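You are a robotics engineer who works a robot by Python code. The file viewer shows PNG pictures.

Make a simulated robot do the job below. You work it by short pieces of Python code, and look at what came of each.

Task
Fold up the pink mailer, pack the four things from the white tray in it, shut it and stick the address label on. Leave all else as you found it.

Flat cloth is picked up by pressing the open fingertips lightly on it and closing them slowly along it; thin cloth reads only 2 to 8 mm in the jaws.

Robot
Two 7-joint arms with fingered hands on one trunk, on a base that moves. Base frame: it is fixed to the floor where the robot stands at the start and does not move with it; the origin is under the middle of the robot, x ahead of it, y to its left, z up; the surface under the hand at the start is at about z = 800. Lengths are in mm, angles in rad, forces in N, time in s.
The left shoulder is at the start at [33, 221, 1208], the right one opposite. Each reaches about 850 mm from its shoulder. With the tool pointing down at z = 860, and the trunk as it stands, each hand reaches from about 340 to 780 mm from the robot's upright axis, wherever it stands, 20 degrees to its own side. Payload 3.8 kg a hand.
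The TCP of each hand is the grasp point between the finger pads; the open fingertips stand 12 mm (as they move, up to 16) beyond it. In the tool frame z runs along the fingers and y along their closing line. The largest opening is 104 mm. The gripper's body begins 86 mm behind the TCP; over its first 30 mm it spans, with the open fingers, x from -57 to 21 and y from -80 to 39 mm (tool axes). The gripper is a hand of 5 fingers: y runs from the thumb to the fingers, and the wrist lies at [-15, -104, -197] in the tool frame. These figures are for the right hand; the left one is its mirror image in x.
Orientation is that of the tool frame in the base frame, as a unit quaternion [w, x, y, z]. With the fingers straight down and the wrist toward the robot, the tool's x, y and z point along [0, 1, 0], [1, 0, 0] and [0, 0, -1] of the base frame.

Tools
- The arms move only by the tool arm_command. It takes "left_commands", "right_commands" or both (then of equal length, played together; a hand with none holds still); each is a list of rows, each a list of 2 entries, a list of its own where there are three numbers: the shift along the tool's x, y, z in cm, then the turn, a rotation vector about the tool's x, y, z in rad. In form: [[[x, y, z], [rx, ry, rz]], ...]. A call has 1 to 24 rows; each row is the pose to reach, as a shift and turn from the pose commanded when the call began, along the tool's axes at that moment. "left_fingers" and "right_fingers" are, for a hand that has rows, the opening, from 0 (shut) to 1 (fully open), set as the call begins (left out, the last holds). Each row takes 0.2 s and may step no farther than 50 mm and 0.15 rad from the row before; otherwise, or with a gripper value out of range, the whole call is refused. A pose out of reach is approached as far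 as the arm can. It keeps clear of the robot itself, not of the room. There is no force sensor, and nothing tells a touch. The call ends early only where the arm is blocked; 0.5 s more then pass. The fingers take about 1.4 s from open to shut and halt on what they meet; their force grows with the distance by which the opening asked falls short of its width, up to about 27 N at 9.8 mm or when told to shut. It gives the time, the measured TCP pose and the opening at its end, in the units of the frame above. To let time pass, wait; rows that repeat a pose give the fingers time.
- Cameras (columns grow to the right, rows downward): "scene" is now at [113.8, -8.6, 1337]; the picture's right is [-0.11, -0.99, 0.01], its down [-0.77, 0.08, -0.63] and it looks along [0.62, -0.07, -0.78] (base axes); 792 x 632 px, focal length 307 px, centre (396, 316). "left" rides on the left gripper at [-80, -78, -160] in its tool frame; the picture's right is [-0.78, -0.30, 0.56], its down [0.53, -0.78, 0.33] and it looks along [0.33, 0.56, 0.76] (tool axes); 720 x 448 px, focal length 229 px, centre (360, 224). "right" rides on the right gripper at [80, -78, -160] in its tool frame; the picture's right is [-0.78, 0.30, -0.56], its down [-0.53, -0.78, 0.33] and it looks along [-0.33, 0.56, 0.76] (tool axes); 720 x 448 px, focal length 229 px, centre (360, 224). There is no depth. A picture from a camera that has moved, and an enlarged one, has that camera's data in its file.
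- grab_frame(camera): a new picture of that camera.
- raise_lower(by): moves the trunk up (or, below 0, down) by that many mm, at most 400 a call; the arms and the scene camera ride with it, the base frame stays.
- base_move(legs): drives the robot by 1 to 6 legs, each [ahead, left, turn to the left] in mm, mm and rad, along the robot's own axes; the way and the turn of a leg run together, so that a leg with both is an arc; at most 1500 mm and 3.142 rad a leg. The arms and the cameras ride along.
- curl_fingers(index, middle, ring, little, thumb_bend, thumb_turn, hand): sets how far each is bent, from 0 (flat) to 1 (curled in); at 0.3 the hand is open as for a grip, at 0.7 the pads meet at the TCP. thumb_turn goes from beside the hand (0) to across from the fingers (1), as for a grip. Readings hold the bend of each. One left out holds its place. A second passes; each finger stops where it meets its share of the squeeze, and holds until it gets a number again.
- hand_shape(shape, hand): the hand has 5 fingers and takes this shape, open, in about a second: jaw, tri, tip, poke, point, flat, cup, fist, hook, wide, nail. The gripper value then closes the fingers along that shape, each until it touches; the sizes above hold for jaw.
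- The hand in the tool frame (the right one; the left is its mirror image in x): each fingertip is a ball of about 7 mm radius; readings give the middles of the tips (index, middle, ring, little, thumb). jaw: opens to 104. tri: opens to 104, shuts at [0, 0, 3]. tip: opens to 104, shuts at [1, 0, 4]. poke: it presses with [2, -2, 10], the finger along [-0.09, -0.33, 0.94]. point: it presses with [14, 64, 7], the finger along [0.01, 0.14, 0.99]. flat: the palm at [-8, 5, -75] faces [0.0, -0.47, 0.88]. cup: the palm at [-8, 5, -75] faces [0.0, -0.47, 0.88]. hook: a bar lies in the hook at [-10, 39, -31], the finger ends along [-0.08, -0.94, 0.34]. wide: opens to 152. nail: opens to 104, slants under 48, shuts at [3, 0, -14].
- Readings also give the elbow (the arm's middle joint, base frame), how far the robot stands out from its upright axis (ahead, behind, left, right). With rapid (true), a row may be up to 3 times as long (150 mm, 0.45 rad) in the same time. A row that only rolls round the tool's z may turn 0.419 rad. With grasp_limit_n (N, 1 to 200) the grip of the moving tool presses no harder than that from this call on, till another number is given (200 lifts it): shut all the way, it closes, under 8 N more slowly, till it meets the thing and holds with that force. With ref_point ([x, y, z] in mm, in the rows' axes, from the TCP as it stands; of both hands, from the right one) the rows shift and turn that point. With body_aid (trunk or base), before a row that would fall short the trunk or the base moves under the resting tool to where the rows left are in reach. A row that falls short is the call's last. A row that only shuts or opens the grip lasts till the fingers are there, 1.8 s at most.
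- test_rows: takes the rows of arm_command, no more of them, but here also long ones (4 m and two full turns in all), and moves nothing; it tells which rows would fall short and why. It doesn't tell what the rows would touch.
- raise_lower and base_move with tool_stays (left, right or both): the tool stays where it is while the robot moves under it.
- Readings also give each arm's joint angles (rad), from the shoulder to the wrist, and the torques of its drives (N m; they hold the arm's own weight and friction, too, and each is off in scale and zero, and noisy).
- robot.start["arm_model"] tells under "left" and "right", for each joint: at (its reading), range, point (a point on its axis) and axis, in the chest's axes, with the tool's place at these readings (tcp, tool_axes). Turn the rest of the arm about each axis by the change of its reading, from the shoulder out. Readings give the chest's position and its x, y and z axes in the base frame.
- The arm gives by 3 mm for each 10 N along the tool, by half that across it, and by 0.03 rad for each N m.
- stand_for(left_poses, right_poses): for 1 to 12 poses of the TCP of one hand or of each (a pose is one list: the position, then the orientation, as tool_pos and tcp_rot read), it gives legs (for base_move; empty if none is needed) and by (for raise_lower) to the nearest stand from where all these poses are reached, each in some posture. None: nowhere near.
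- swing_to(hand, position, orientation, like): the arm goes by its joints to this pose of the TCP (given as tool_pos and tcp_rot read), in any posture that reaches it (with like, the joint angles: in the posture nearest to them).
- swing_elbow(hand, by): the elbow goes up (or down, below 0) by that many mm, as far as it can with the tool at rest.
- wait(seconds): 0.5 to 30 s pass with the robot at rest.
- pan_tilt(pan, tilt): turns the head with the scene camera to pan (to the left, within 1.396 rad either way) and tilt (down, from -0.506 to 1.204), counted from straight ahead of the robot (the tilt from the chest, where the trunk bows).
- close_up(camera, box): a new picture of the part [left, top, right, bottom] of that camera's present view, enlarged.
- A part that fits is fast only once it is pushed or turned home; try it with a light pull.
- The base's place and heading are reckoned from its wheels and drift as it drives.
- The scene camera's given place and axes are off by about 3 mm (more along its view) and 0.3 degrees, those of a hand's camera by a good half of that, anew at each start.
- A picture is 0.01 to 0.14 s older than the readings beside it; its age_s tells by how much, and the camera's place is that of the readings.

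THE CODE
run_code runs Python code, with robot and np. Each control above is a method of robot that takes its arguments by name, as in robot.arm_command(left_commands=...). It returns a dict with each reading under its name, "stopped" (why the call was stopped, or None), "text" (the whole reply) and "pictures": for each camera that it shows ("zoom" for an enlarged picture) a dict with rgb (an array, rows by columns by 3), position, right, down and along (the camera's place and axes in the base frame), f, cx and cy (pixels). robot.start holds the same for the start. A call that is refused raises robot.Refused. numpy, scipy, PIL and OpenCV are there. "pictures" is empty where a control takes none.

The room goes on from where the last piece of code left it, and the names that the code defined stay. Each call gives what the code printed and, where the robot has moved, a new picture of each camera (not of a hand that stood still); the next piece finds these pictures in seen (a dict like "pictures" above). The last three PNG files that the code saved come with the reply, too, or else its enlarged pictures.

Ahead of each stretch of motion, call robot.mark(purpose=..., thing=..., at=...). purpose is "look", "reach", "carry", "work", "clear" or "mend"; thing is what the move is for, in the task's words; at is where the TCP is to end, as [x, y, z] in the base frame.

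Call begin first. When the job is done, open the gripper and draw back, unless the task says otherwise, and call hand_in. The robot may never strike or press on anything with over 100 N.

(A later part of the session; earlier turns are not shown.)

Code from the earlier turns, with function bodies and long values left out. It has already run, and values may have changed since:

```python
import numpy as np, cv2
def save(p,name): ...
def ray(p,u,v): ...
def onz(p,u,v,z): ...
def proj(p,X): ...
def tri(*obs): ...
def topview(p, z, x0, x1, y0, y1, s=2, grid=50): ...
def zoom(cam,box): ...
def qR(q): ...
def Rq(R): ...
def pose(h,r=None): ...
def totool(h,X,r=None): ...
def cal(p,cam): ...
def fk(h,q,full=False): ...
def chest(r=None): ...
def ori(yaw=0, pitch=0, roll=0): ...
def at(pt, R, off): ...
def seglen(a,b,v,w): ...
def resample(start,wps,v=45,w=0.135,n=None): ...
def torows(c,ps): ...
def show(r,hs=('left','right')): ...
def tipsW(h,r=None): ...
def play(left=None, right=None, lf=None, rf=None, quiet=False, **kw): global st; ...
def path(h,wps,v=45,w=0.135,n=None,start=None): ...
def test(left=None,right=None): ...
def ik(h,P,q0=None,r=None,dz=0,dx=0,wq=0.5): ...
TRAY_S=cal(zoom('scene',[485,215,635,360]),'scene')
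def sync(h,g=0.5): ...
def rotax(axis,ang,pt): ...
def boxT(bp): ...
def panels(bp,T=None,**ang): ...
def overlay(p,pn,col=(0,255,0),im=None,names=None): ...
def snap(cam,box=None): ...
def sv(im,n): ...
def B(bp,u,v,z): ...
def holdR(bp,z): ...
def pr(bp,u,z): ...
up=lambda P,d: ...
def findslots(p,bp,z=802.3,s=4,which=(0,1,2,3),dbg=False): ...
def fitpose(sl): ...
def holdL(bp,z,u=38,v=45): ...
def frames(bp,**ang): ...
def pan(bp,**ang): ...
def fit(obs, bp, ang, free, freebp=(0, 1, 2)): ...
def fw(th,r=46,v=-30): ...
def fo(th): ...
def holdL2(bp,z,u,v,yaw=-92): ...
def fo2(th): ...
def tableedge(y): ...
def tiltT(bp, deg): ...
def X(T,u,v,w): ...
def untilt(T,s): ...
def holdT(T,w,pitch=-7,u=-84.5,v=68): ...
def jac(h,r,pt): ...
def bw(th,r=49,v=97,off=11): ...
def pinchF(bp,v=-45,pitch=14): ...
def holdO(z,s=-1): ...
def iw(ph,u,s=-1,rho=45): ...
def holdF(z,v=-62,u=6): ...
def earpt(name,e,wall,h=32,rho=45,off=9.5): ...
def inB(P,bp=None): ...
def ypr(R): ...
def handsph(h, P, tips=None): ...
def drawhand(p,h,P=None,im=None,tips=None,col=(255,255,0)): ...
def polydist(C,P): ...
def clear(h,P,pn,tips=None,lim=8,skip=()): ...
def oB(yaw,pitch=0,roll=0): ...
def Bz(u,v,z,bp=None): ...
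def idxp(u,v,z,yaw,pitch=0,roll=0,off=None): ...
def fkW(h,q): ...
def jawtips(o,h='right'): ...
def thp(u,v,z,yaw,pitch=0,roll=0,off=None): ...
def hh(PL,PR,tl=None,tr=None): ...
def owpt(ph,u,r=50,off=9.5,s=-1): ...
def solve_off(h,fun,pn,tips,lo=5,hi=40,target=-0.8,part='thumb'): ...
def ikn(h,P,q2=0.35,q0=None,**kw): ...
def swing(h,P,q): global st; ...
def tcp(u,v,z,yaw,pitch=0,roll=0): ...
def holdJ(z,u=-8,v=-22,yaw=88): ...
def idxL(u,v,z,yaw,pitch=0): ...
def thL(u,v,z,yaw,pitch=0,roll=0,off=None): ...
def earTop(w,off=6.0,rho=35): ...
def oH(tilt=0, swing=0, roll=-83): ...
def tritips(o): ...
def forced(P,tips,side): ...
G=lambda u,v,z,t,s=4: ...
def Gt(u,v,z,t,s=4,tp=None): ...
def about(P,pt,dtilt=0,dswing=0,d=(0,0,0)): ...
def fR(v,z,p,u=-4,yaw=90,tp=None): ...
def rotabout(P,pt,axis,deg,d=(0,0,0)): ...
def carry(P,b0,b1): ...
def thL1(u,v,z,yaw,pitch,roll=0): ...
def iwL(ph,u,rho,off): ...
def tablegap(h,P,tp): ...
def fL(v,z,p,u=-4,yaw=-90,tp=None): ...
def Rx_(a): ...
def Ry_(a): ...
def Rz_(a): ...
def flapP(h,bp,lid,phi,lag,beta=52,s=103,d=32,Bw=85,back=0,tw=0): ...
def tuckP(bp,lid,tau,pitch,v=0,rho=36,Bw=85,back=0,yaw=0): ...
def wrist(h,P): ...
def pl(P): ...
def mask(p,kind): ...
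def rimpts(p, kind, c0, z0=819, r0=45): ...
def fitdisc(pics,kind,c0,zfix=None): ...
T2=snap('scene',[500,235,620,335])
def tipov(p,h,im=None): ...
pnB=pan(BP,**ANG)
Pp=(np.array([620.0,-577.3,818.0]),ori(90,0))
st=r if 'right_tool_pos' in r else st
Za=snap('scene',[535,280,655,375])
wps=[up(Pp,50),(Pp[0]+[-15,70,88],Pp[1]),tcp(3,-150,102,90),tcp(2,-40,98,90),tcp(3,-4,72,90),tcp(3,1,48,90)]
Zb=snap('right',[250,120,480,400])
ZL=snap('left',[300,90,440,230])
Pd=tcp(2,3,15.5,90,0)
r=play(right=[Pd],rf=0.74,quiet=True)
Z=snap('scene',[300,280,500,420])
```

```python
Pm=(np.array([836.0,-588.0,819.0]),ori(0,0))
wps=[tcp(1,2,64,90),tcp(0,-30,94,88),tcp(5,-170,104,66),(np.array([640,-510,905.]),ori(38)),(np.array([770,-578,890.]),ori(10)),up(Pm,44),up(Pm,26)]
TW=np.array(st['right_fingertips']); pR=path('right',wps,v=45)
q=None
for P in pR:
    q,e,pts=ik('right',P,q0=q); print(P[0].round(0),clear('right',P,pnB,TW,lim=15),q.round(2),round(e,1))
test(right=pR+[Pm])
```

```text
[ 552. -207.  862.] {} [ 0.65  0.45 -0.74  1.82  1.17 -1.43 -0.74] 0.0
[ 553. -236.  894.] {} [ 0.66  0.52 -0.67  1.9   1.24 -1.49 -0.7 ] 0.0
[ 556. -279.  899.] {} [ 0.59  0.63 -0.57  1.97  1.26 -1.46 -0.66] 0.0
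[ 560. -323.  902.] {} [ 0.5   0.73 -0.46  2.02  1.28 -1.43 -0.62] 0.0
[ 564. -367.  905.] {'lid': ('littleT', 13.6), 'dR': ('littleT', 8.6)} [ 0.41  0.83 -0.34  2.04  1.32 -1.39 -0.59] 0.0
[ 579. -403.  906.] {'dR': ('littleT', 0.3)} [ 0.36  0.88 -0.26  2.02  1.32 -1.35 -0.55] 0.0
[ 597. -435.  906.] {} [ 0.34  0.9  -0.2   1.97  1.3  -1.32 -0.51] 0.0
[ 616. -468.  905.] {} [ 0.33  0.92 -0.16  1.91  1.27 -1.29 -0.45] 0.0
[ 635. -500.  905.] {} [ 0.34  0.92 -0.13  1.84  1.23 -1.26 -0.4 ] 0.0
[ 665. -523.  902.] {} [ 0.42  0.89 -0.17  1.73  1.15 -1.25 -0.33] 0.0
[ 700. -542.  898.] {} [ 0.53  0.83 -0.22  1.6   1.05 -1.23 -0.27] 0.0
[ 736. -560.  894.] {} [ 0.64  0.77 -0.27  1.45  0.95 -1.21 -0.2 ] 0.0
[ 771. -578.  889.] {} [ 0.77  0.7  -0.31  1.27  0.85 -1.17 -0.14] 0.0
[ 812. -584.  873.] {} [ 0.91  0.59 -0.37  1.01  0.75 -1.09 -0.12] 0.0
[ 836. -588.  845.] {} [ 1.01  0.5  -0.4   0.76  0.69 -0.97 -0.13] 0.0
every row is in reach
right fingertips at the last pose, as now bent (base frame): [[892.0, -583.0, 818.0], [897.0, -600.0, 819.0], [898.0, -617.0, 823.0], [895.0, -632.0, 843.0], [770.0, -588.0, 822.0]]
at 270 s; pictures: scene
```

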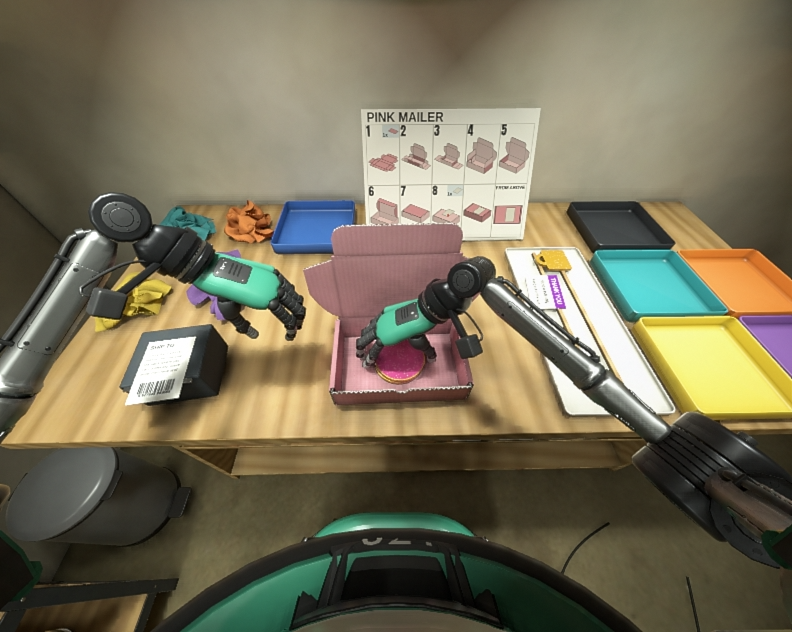

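```python
wps=[tcp(-3,-30,94,88),tcp(-14,-170,104,70),(np.array([595,-490,905.]),ori(45)),(np.array([770,-578,890.]),ori(10)),up(Pm,44),up(Pm,26)]
P1=tcp(1,2,58,90)
pR=path('right',wps,v=47,start=P1)
print([clear('right',P,pnB,TW,lim=18) for P in pR])
robot.mark(purpose='reach',thing='mug-shaped piece',at=[float(x) for x in Pm[0]])
if all(min([x[1] for x in clear('right',P,pnB,TW,lim=18).values()]+[99])>10 for P in pR):
    r=play(right=[P1],quiet=True)
    r=play(right=pR,rf=0.52)
    print(np.array(r['right_fingertips']).round(1),tipsW('right').round(0))
    Zb=snap('right',[230,120,470,380]); sv(tipov(Zb,'right'),'b.png')
    Za=snap('scene',[490,215,610,310]); sv(tipov(Za,'right'),'a.png')
    sv(topview(Zb,818,660,920,-680,-470,s=3),'c.png')
```

```text
[{}, {}, {}, {}, {'dR': ('littleT', 17.2)}, {}, {}, {}, {}, {}, {}, {}, {}, {}, {}]
t 274.6 stopped None
right pos [ 833.7 -589.9  847.1] err [-2.3 -1.9  2.1] roterr [ 0.2  0.  -0.1] w 79.4 q [1.012, 0.511, -0.422, 0.775, 0.716, -0.97, -0.12] elbow [402.8, -553.0, 1055.2]
[[  6.   46.3   4.2]
 [-11.2  46.3   3.8]
 [-27.2  47.4  -0.4]
 [-42.6  46.5 -13.9]
 [  0.1 -47.5   3.3]] [[ 880. -584.  843.]
 [ 880. -601.  843.]
 [ 881. -617.  847.]
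 [ 880. -633.  861.]
 [ 786. -590.  844.]]
at 275 s; pictures: scene, right, b.png, a.png, c.png
```

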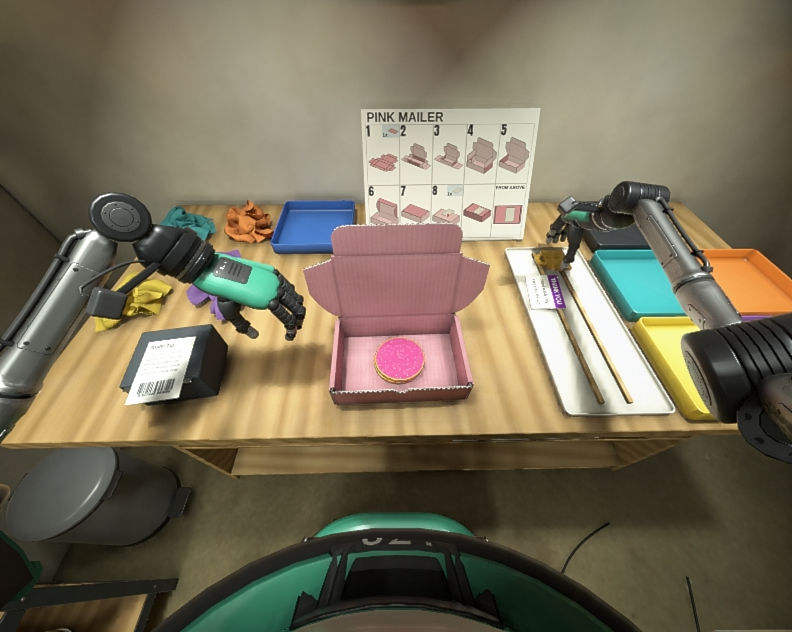

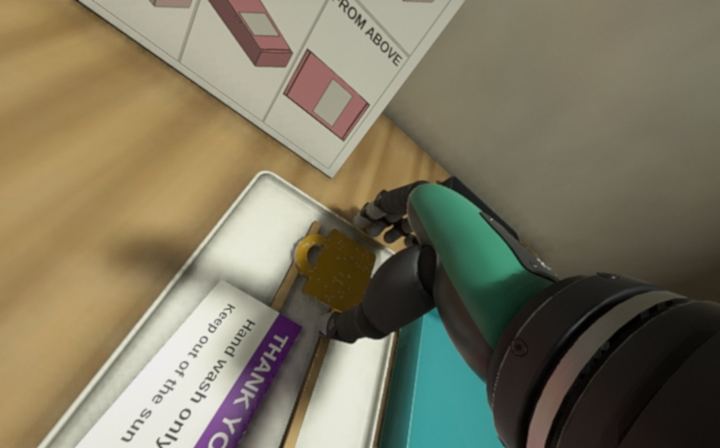

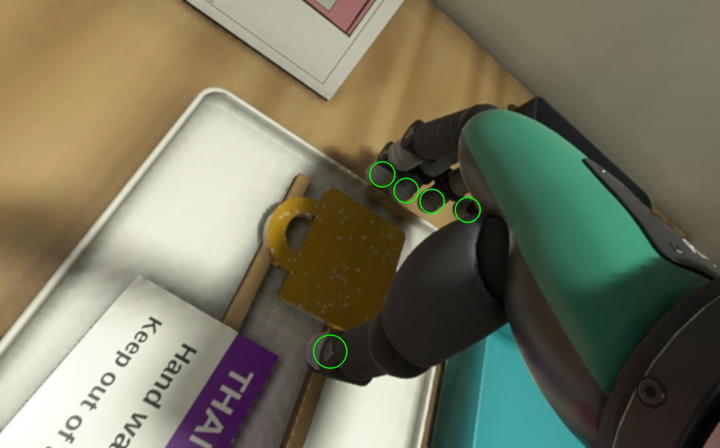

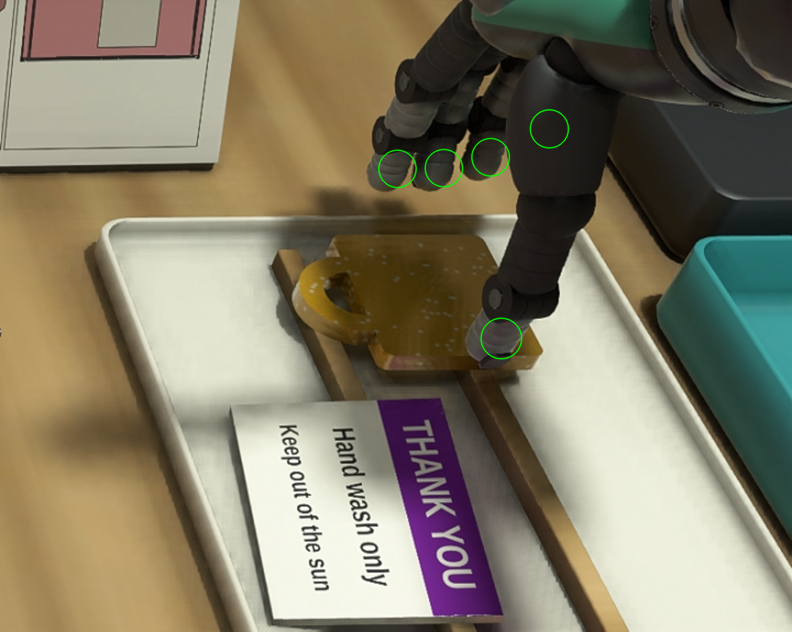

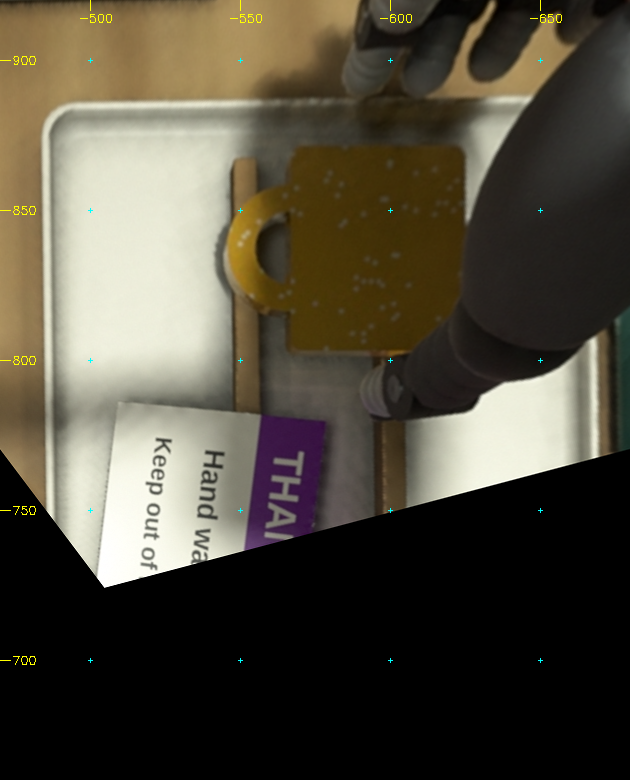

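```python
ZC1=snap('right',[60,250,340,448]); ZC0=Za; ZCb=Zb; sv(ZC1['rgb'],'c.png')
for n,a,b in [('FL',(230,405),(139,276)),('FR',(440,399),(279,357)),('pf',(378,401),(238,333)),('mugFL',(333,236),(334,187)),('mugNL',(381,355),(278,293))]: print(n,tri((Za,*a),(Zb,*b)))
Pm=(np.array([839.6,-586.0,817.2]),ori(0,0))
r=play(right=path('right',[Pm],n=4),rf=0.495)
r=play(right=[Pm],rf=0.0,grasp_limit_n=12)
print(np.array(r['right_fingertips']).round(1),tipsW('right').round(0))
Zb=snap('right',[230,120,470,380]); sv(tipov(Zb,'right'),'b.png')
Za=snap('scene',[490,215,610,310]); sv(Za['rgb'],'a.png')
```

```text
FL (array([ 787.70477781, -508.77024515,  809.96752615]), [1.0, 1.0])
FR (array([ 779.51207408, -576.60265903,  821.40601451]), [0.9, 0.9])
pf (array([ 781.87813561, -556.31517686,  818.10471659]), [0.4, 0.4])
mugFL (array([ 873.61260651, -569.13964615,  815.70496585]), [1.2, 1.2])
mugNL (array([ 804.75174209, -564.66731782,  818.67857863]), [0.8, 0.8])
t 275.8 stopped None
right pos [ 838.6 -586.8  819.1] err [-1.  -0.8  1.9] roterr [0. 0. 0.] w 75.2 q [1.03, 0.464, -0.424, 0.653, 0.717, -0.888, -0.173] elbow [411.2, -542.8, 1054.3]
t 276.9 stopped None
right pos [ 838.9 -587.   818.7] err [-0.7 -1.   1.5] roterr [0. 0. 0.] w 61.4 q [1.031, 0.464, -0.424, 0.651, 0.717, -0.887, -0.173] elbow [410.0, -540.6, 1054.2]
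[[  5.7  39.8   3.6]
 [-11.   40.6   3.9]
 [-28.1  39.2   0. ]
 [-41.9  37.8 -12. ]
 [  1.2 -37.3   2.9]] [[ 879. -581.  815.]
 [ 880. -598.  815.]
 [ 878. -615.  819.]
 [ 877. -629.  831.]
 [ 802. -586.  816.]]
at 277 s; pictures: scene, right, c.png, b.png, a.png
```

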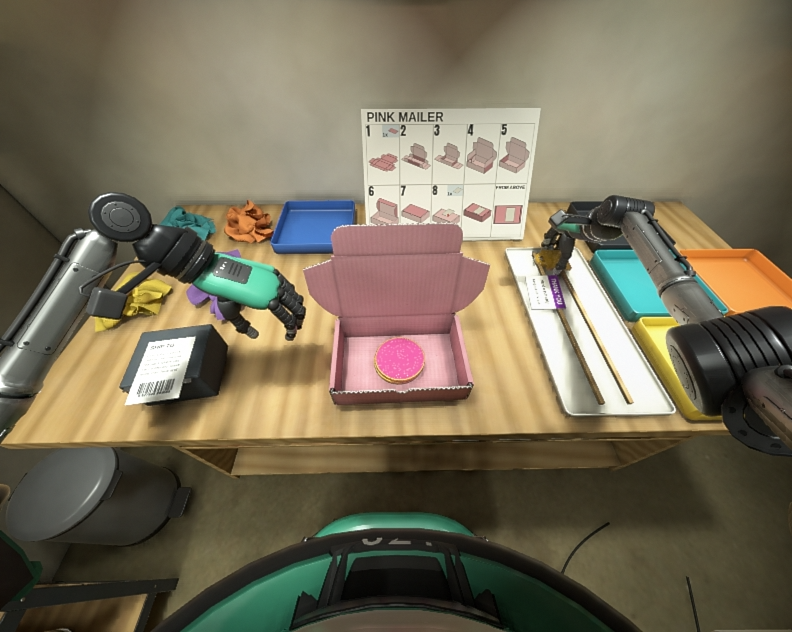

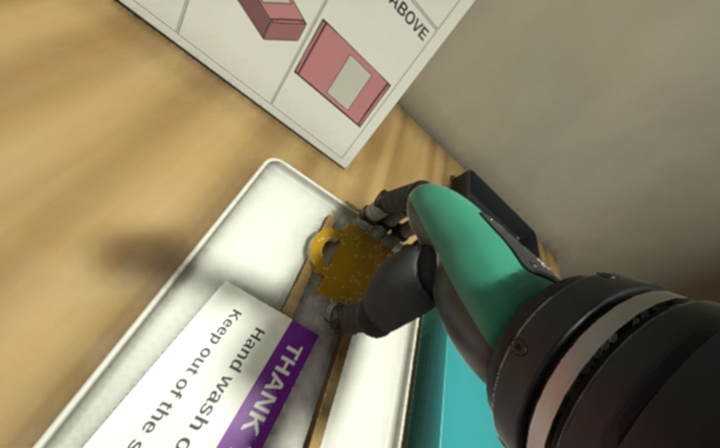

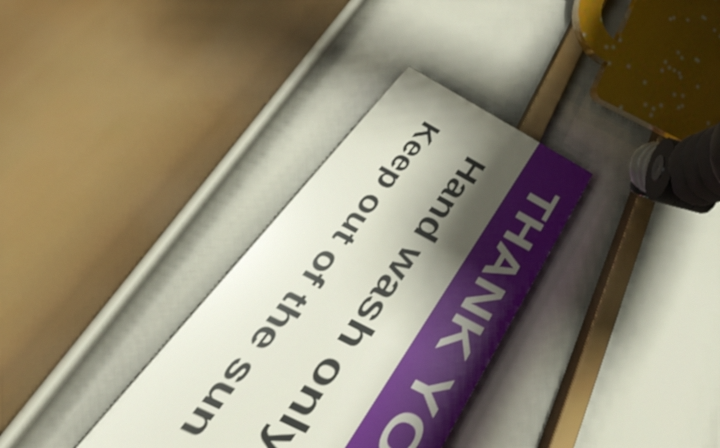

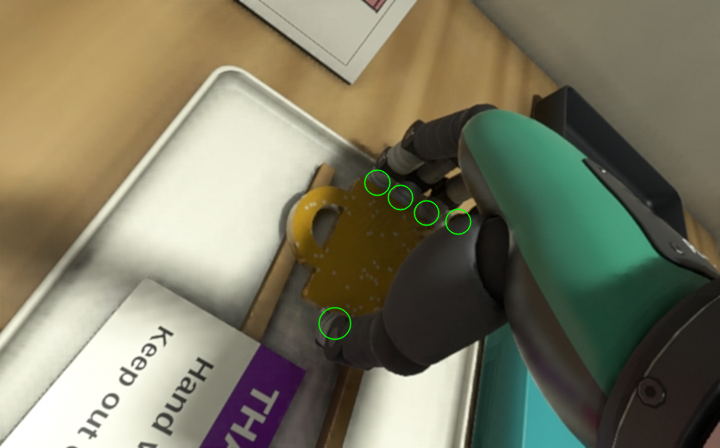

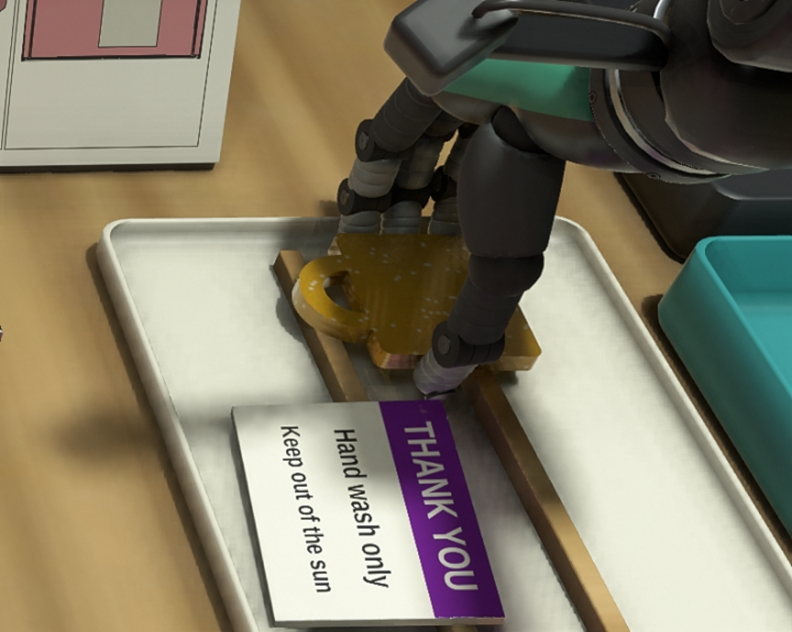

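```python
Pd=tcp(3,0,27.5,90,0)
robot.mark(purpose='carry',thing='mug-shaped piece',at=[float(x) for x in Pd[0]])
r=play(right=[up(Pm,6),up(Pm,15),(Pm[0]+[-6,0,34],Pm[1])])
print(np.array(r['right_fingertips']).round(1))
Zb=snap('right',[230,120,470,380]); sv(tipov(Zb,'right'),'b.png')
Za=snap('scene',[490,215,610,310]); sv(Za['rgb'],'a.png')
ZC2=snap('right',[60,230,360,448]); sv(ZC2['rgb'],'c.png')
```

```text
t 278.0 stopped None
right pos [ 831.7 -586.7  852.7] err [-1.9 -0.7  1.5] roterr [ 0.1 -0.1 -0.1] w 60.2 q [0.99, 0.524, -0.414, 0.834, 0.702, -0.997, -0.093] elbow [401.5, -554.6, 1051.2]
[[  5.7  39.8   3.6]
 [-11.4  39.1   3.9]
 [-28.1  39.2   0. ]
 [-42.3  35.4 -11.6]
 [  1.2 -37.3   2.9]]
at 278 s; pictures: scene, right, b.png, a.png, c.png
```

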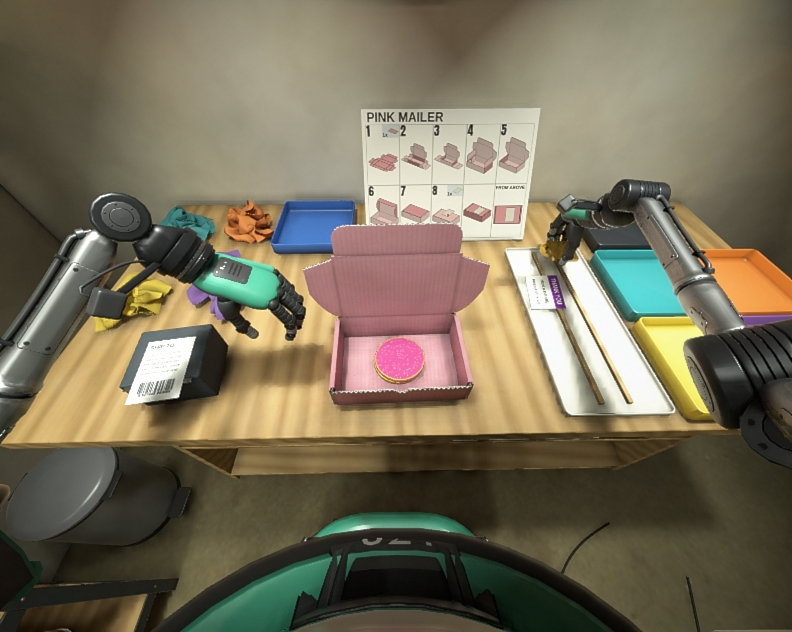

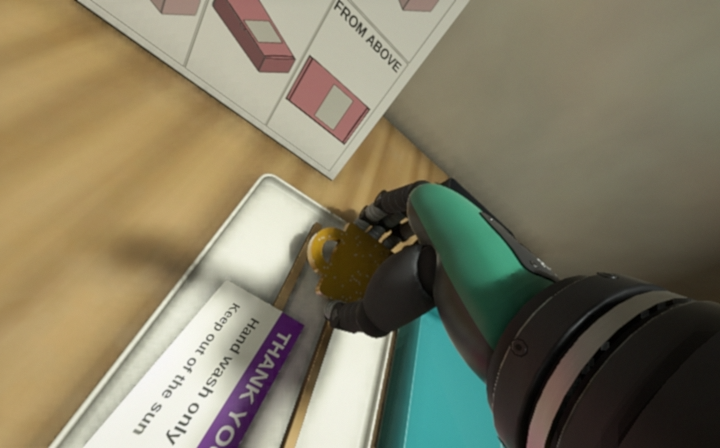

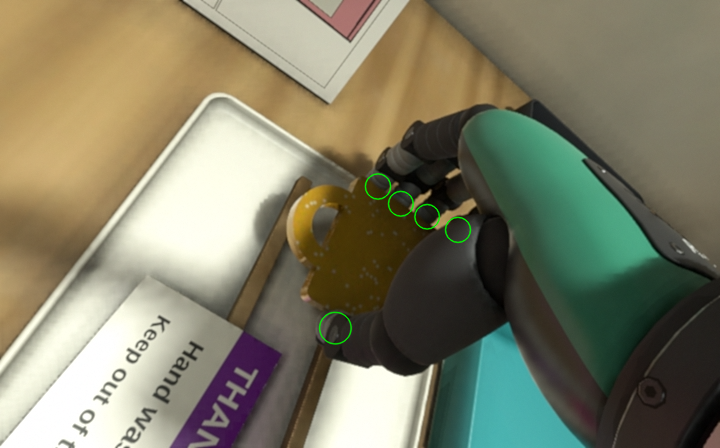

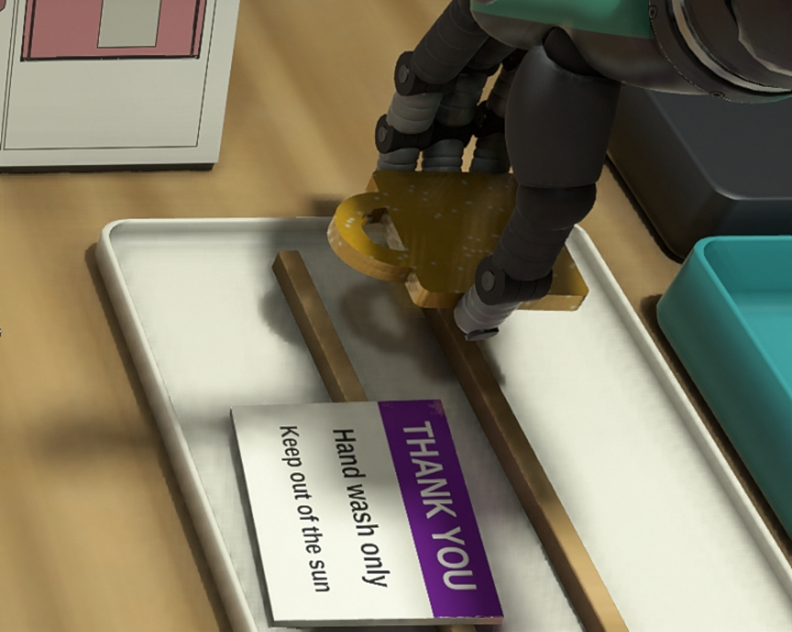

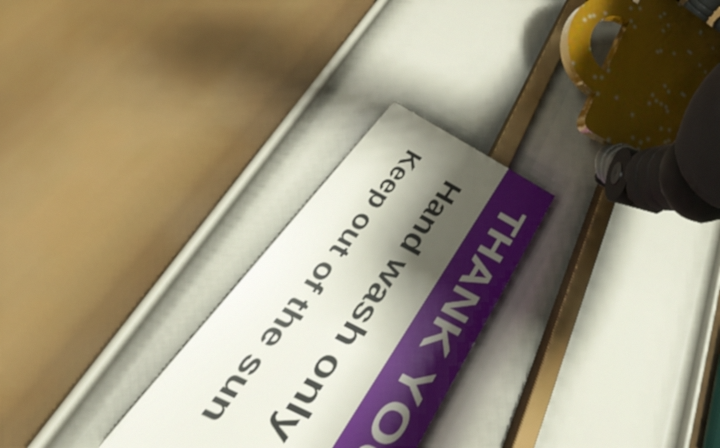

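```python
TG=np.array(st['right_fingertips'])
wps=[(np.array([770,-578,890.]),ori(10)),(np.array([600,-490,905.]),ori(48)),tcp(-10,-170,104,74),tcp(0,-35,96,88),tcp(3,-3,70,90),tcp(3,1,48,90)]
pR=path('right',wps,v=42)+[tcp(3,1,36,90)]
print([clear('right',P,pnB,TG,lim=15) for P in pR])
if all(min([x[1] for x in clear('right',P,pnB,TG,lim=15).values()]+[99])>9 for P in pR):
    r=play(right=pR)
Zb=snap('right',[250,120,480,400]); sv(tipov(Zb,'right'),'b.png')
Z=snap('scene',[300,280,500,420]); sv(Z['rgb'],'a.png')
ZL=snap('left',[300,90,440,230]); sv(ZL['rgb'],'c.png')
```

```text
[{}, {}, {}, {}, {}, {}, {}, {}, {}, {}, {}, {}, {}, {}, {}, {}, {}]
t 281.8 stopped None
right pos [ 553.2 -207.3  840.9] err [-1.3  0.3  2.6] roterr [0.1 0.  0. ] w 60.2 q [0.634, 0.454, -0.759, 1.785, 1.168, -1.388, -0.782] elbow [339.0, -530.9, 970.2]
at 282 s; pictures: scene, right, b.png, a.png, c.png
```

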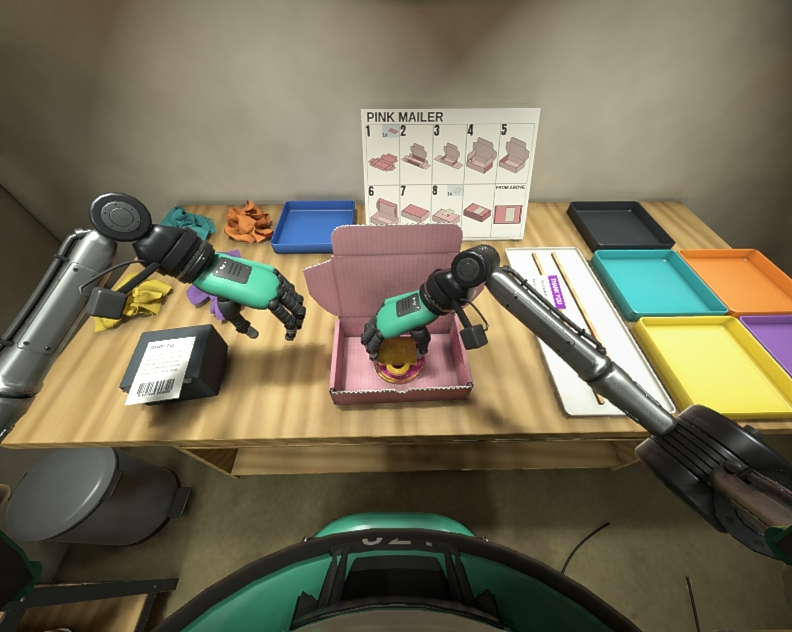

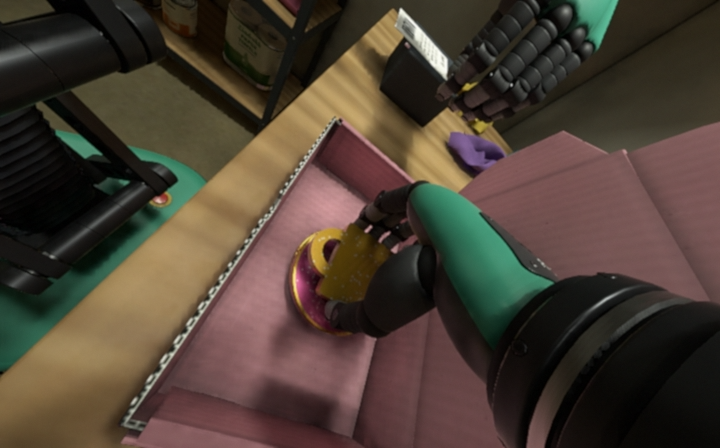

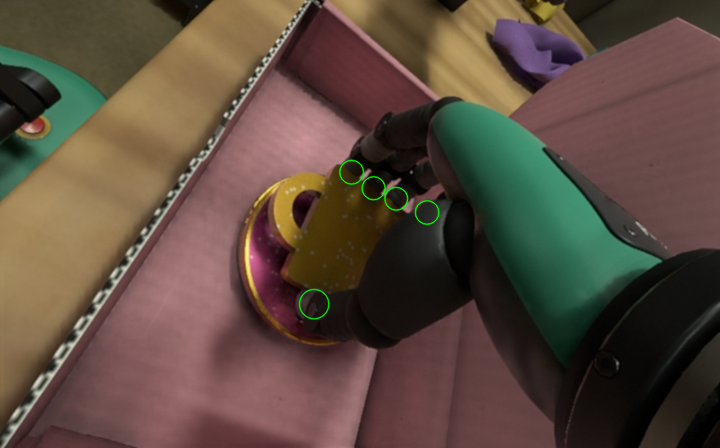

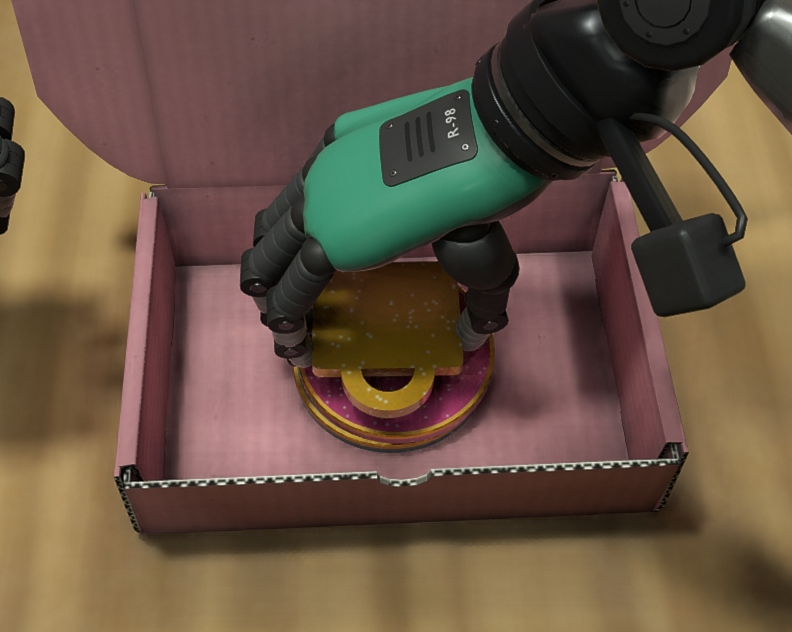

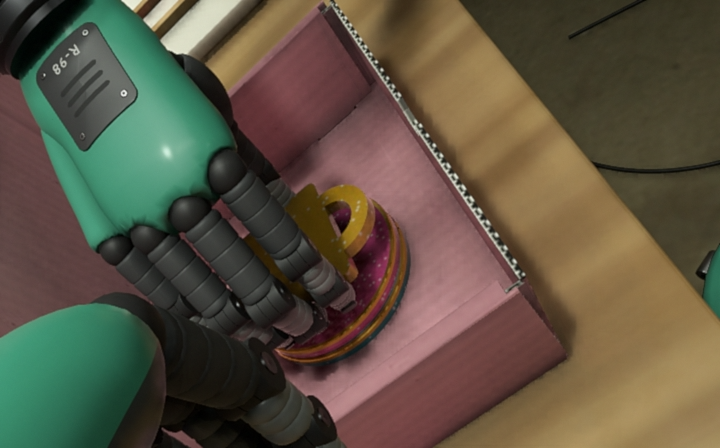

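```python
Pd=tcp(4,0,27.3,90,0)
r=play(right=path('right',[Pd],n=2))
robot.mark(purpose='clear',thing='mug-shaped piece',at=[float(x) for x in up(Pd,70)[0]])
r=play(right=[Pd],rf=0.56,quiet=True)
Z=snap('scene',[300,280,500,420]); sv(Z['rgb'],'c.png')
Rc=ori(0,0,-9.5); print((Rc@np.array([[6,0,4],[-11,0,4],[-28,0,0]]).T).T.round(1))
Pc=(np.array([736.0,-529.0,815.0]),Rc)
wps=[tcp(2,0,64,90),tcp(-3,-30,94,88),tcp(-16,-170,104,70),(np.array([590,-485,905.]),ori(42,0,-3)),(np.array([700,-530,885.]),ori(8,0,-8)),up(Pc,42),up(Pc,26)]
TW=jawtips(1.08); pR=path('right',wps,v=47)
cl=[clear('right',P,pnB,TW,lim=18) for P in pR]; print(cl)
```

```text
t 282.5 stopped None
right pos [ 555.  -208.6  830.9] err [-0.5 -0.1  1.3] roterr [ 0.3  0.1 -0.2] w 60.2 q [0.625, 0.454, -0.764, 1.766, 1.166, -1.37, -0.803] elbow [336.7, -532.6, 967.7]
[[  0.    5.3  -4.9]
 [  0.  -11.5  -2.1]
 [  0.  -27.6   4.6]]
[{}, {}, {}, {}, {}, {'dR': ('littleT', 17.2)}, {}, {}, {}, {}, {}, {}, {}, {}, {}]
at 284 s; pictures: scene, right, c.png
```

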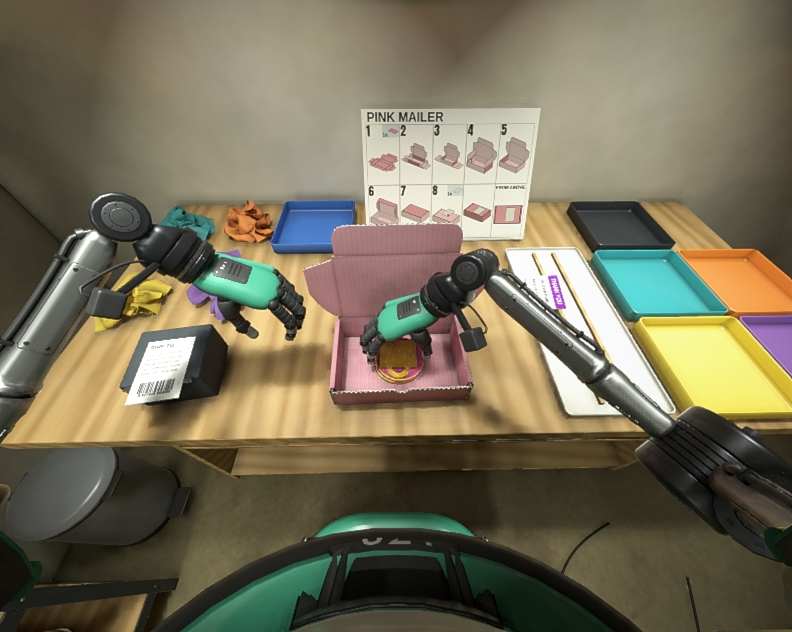

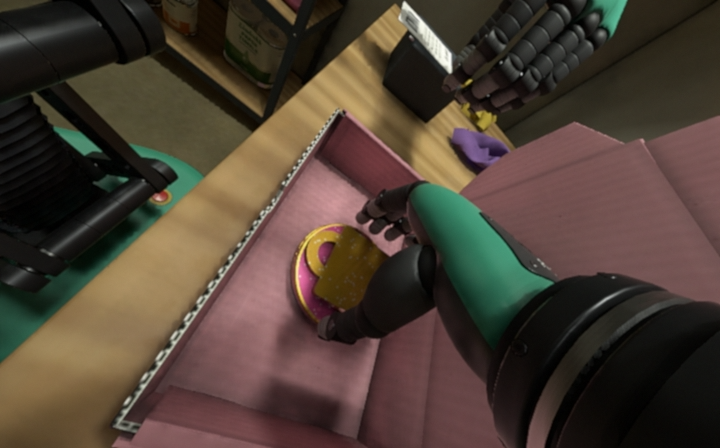

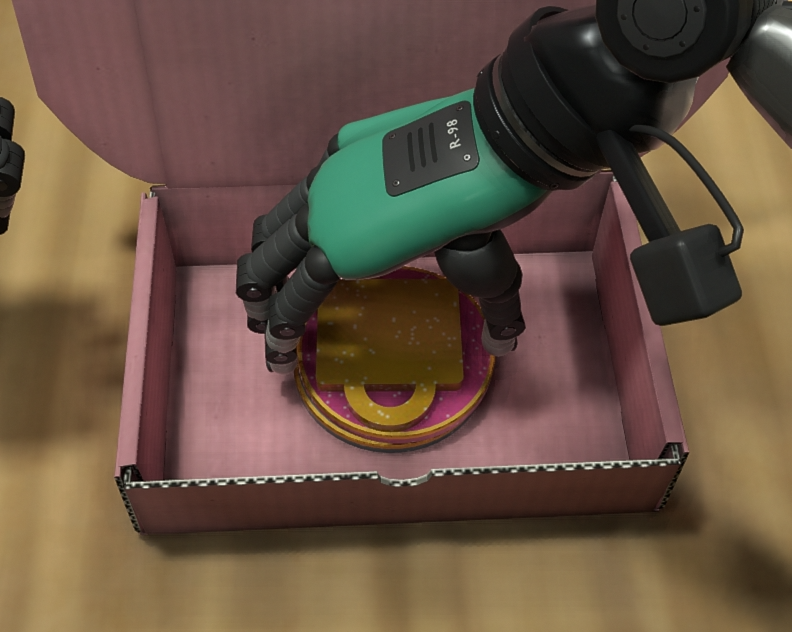

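```python
robot.mark(purpose='reach',thing='thank-you card',at=[float(x) for x in Pc[0]])
r=play(right=pR,rf=0.74)
print(np.array(r['right_fingertips']).round(1),tipsW('right').round(0))
Zb=snap('right',[210,130,470,400]); sv(tipov(Zb,'right'),'b.png')
Za=snap('scene',[490,235,610,330]); sv(tipov(Za,'right'),'a.png')
sv(topview(Zb,814,640,850,-640,-460,s=3),'c.png')
```

```text
t 287.1 stopped None
right pos [ 733.2 -531.1  842.9] err [-2.8 -2.1  1.9] roterr [-0.1 -0.  -0.4] w 111.4 q [0.576, 0.672, -0.408, 1.567, 0.435, -1.206, 0.302] elbow [313.9, -594.1, 993.2]
[[  6.1  58.7   3. ]
 [-11.3  64.3   1. ]
 [-26.9  65.2  -2.6]
 [-43.1  59.6 -20.9]
 [  0.2 -63.1  -0.8]] [[ 792. -526.  839.]
 [ 797. -543.  844.]
 [ 798. -558.  850.]
 [ 793. -571.  871.]
 [ 670. -530.  844.]]
at 287 s; pictures: scene, right, b.png, a.png, c.png
```

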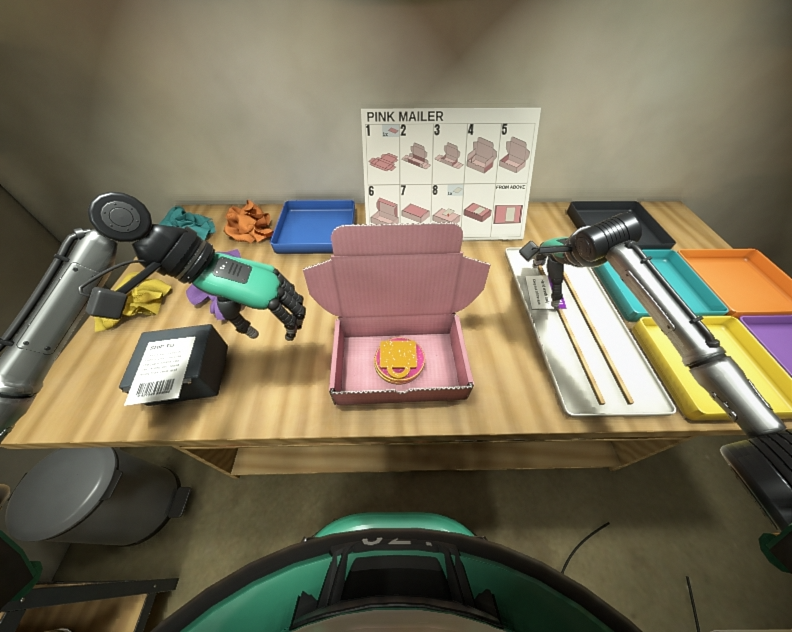

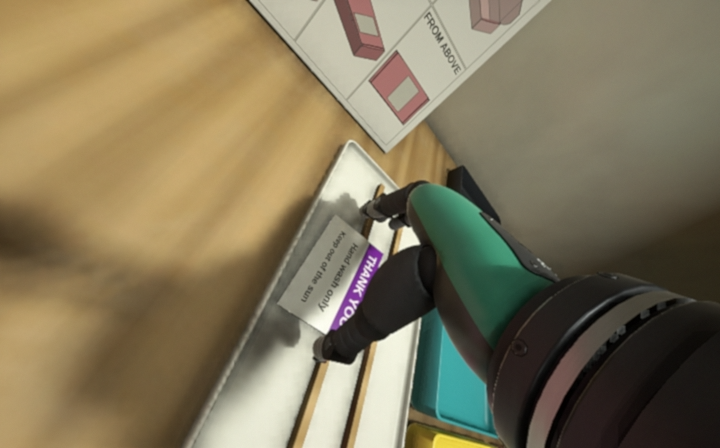

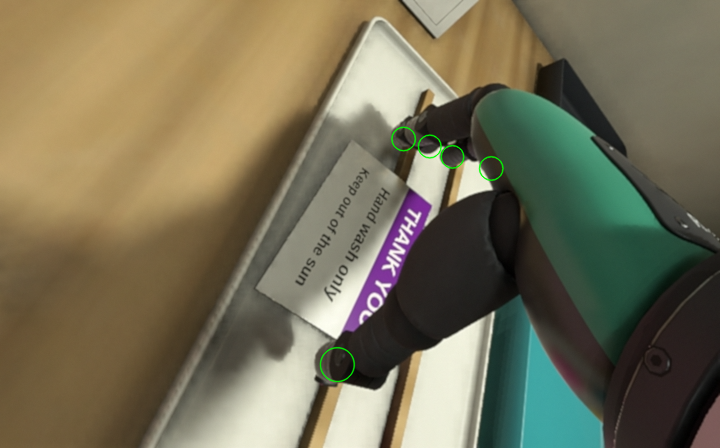

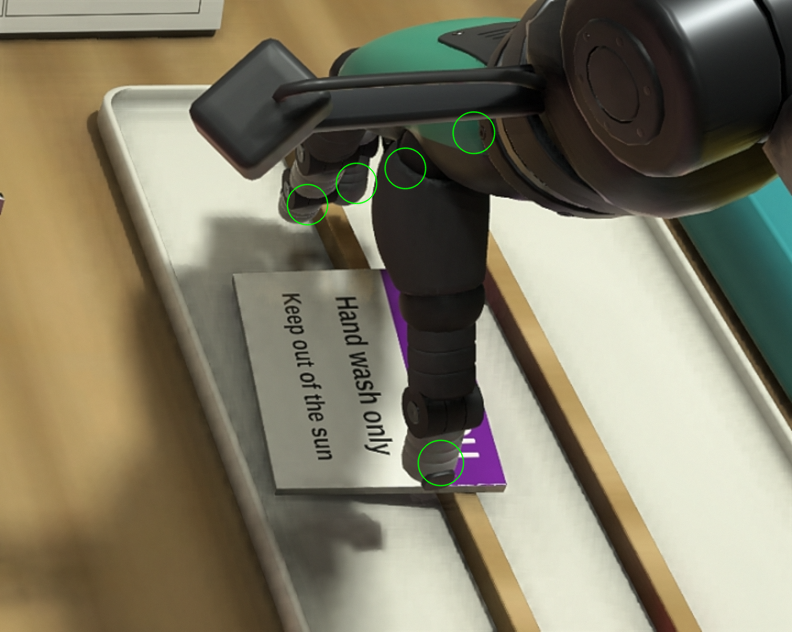

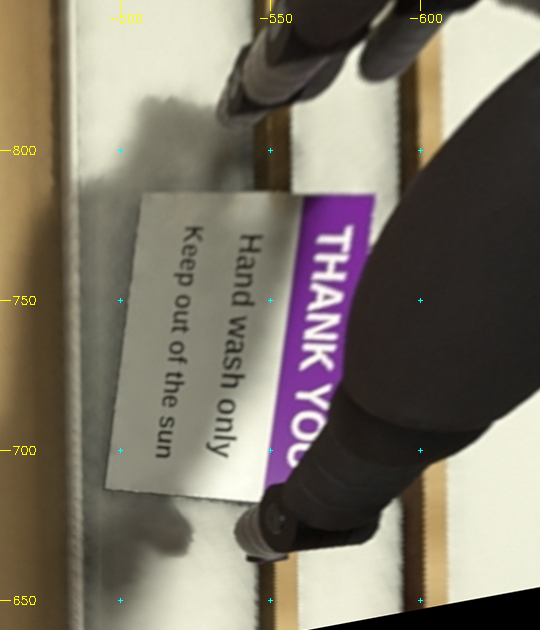

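```python
for n,o in [('FL',[(Zb,353,141),(ZC2,396,103)]),('FR',[(Zb,432,205),(ZC2,555,199)]),('pf',[(Zb,411,189),(ZC2,511,171)]),('FL s',[(Zb,353,141),(Za,233,274)]),('NL s',[(Zb,256,288),(Za,276,489)]),('pf s',[(Zb,411,189),(Za,384,270)])]:
    print(n,tri(*o))
print(onz(Zb,256,288,808),onz(Zb,353,141,809),onz(Zb,432,205,821))
```

```text
FL (array([ 787.65508114, -509.29574163,  811.38680076]), [0.5, 0.5])
FR (array([ 779.27337807, -577.12642939,  822.70090956]), [0.5, 0.5])
pf (array([ 781.72887007, -558.05981101,  819.05595381]), [0.5, 0.5])
FL s (array([ 791.59487121, -511.72329534,  805.75930491]), [0.6, 0.6])
NL s (array([ 688.53004295, -496.96156499,  808.84520161]), [0.2, 0.2])
pf s (array([ 781.27544756, -557.95810046,  818.55887282]), [0.7, 0.7])
[ 688.64426822 -497.47395701  808.        ] [ 789.07172448 -510.77005494  809.        ] [ 780.75774416 -578.26883027  821.        ]
at 287 s; pictures: none, as the robot has not moved
```

```python
Pc=(np.array([737.5,-528.0,815.2]),Rc)
r=play(right=path('right',[Pc],n=4),rf=0.8)
print(tipsW('right').round(0))
r=play(right=[Pc,Pc],rf=0.0,grasp_limit_n=9)
print(np.array(r['right_fingertips']).round(1),tipsW('right').round(0))
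Zb=snap('right',[210,130,470,400]); sv(tipov(Zb,'right'),'b.png')
Za=snap('scene',[490,235,610,330]); sv(Za['rgb'],'a.png')
```

```text
t 288.3 stopped None
right pos [ 736.4 -529.3  817. ] err [-1.1 -1.3  1.8] roterr [-0.1 -0.2 -0.2] w 115.7 q [0.56, 0.648, -0.426, 1.513, 0.407, -1.141, 0.302] elbow [310.5, -588.6, 992.4]
[[ 801. -524.  815.]
 [ 804. -540.  820.]
 [ 805. -556.  827.]
 [ 801. -568.  849.]
 [ 668. -528.  820.]]
t 289.6 stopped None
right pos [ 736.3 -529.2  817.3] err [-1.2 -1.2  2.1] roterr [-0.1 -0.2 -0.2] w 117.1 q [0.559, 0.648, -0.426, 1.515, 0.407, -1.141, 0.304] elbow [314.2, -588.0, 989.5]
[[  5.9  52.2   4.6]
 [-11.3  48.3   4.4]
 [-27.4  49.6  -0.5]
 [-42.5  51.6 -15.8]
 [ -0.1 -74.6  -7. ]] [[ 789. -524.  812.]
 [ 785. -541.  815.]
 [ 786. -556.  823.]
 [ 788. -569.  840.]
 [ 662. -528.  824.]]
at 290 s; pictures: scene, right, b.png, a.png
```

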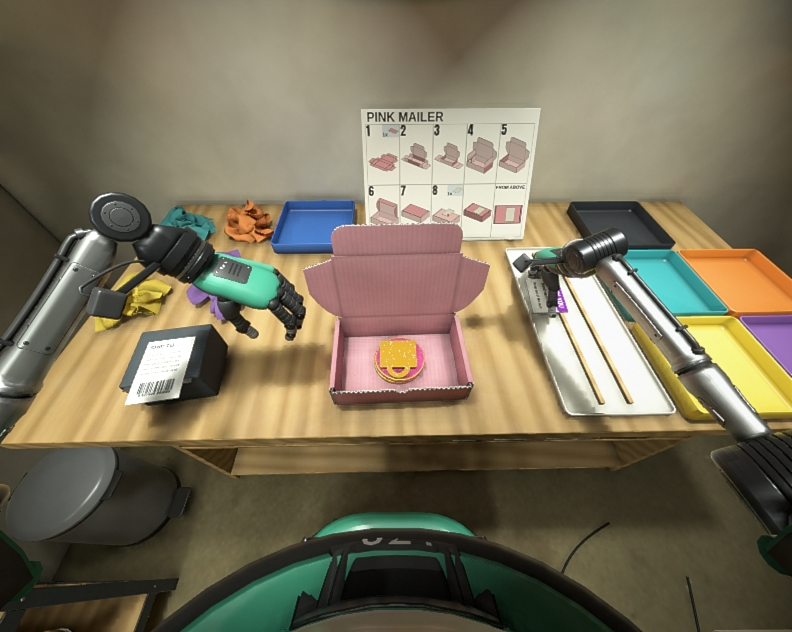

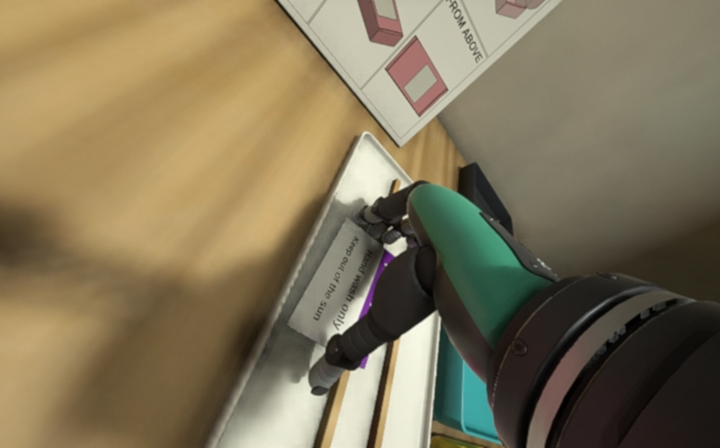

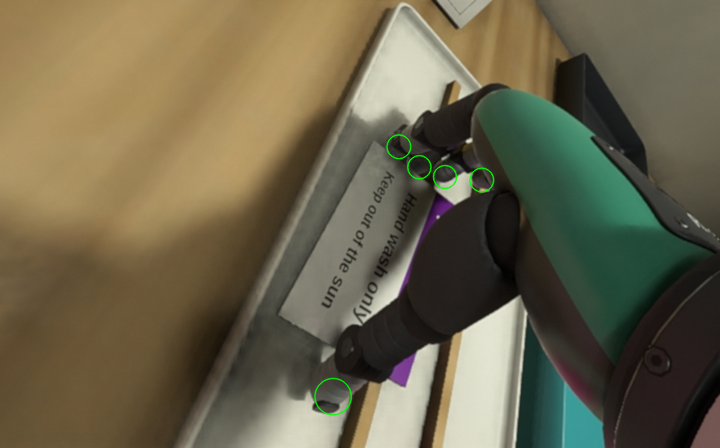

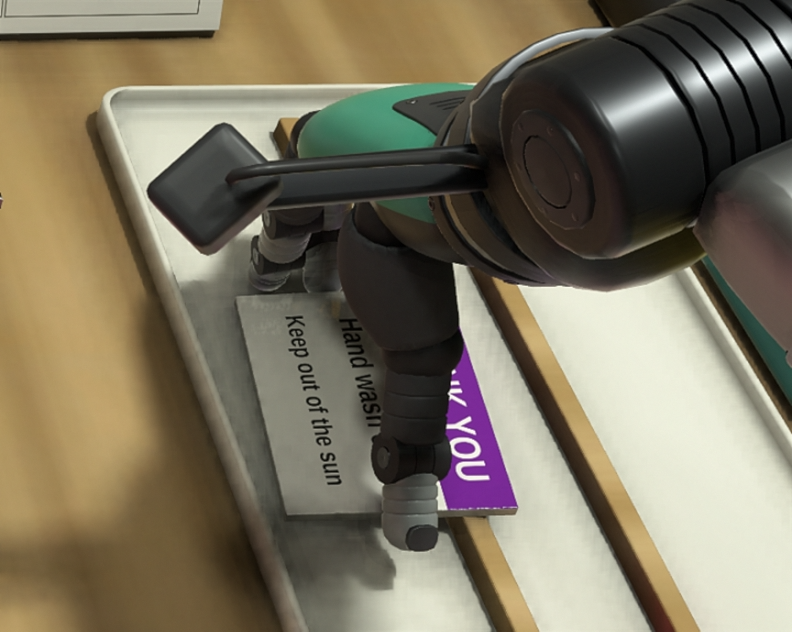

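```python
r=robot.wait(seconds=1.0); st=r; show(r,['right']); print(r['right_bend'])
print(np.array(r['right_fingertips']).round(1),tipsW('right').round(0))
Zb=snap('right',[210,130,470,400]); sv(tipov(Zb,'right'),'b.png')
Za=snap('scene',[490,235,610,330]); sv(Za['rgb'],'a.png')
```

```text
t 293.4 stopped None
right pos [ 737.2 -527.6  820. ] err [-0.3  0.4  4.8] roterr [-0.1 -0.  -0.2] w 83.9 q [0.564, 0.648, -0.426, 1.513, 0.408, -1.145, 0.302] elbow [313.5, -585.7, 988.3]
[0.4, 0.71, 0.59, 0.44, 0.18, 1.0]
[[  5.5  44.3   6.5]
 [-11.    2.6   3.7]
 [-27.3  22.2   0.2]
 [-42.3  43.3 -12.6]
 [ -0.1 -63.8  -1.9]] [[ 782. -523.  813.]
 [ 740. -539.  818.]
 [ 759. -555.  824.]
 [ 780. -567.  839.]
 [ 673. -527.  822.]]
at 293 s; pictures: scene, right, b.png, a.png
```

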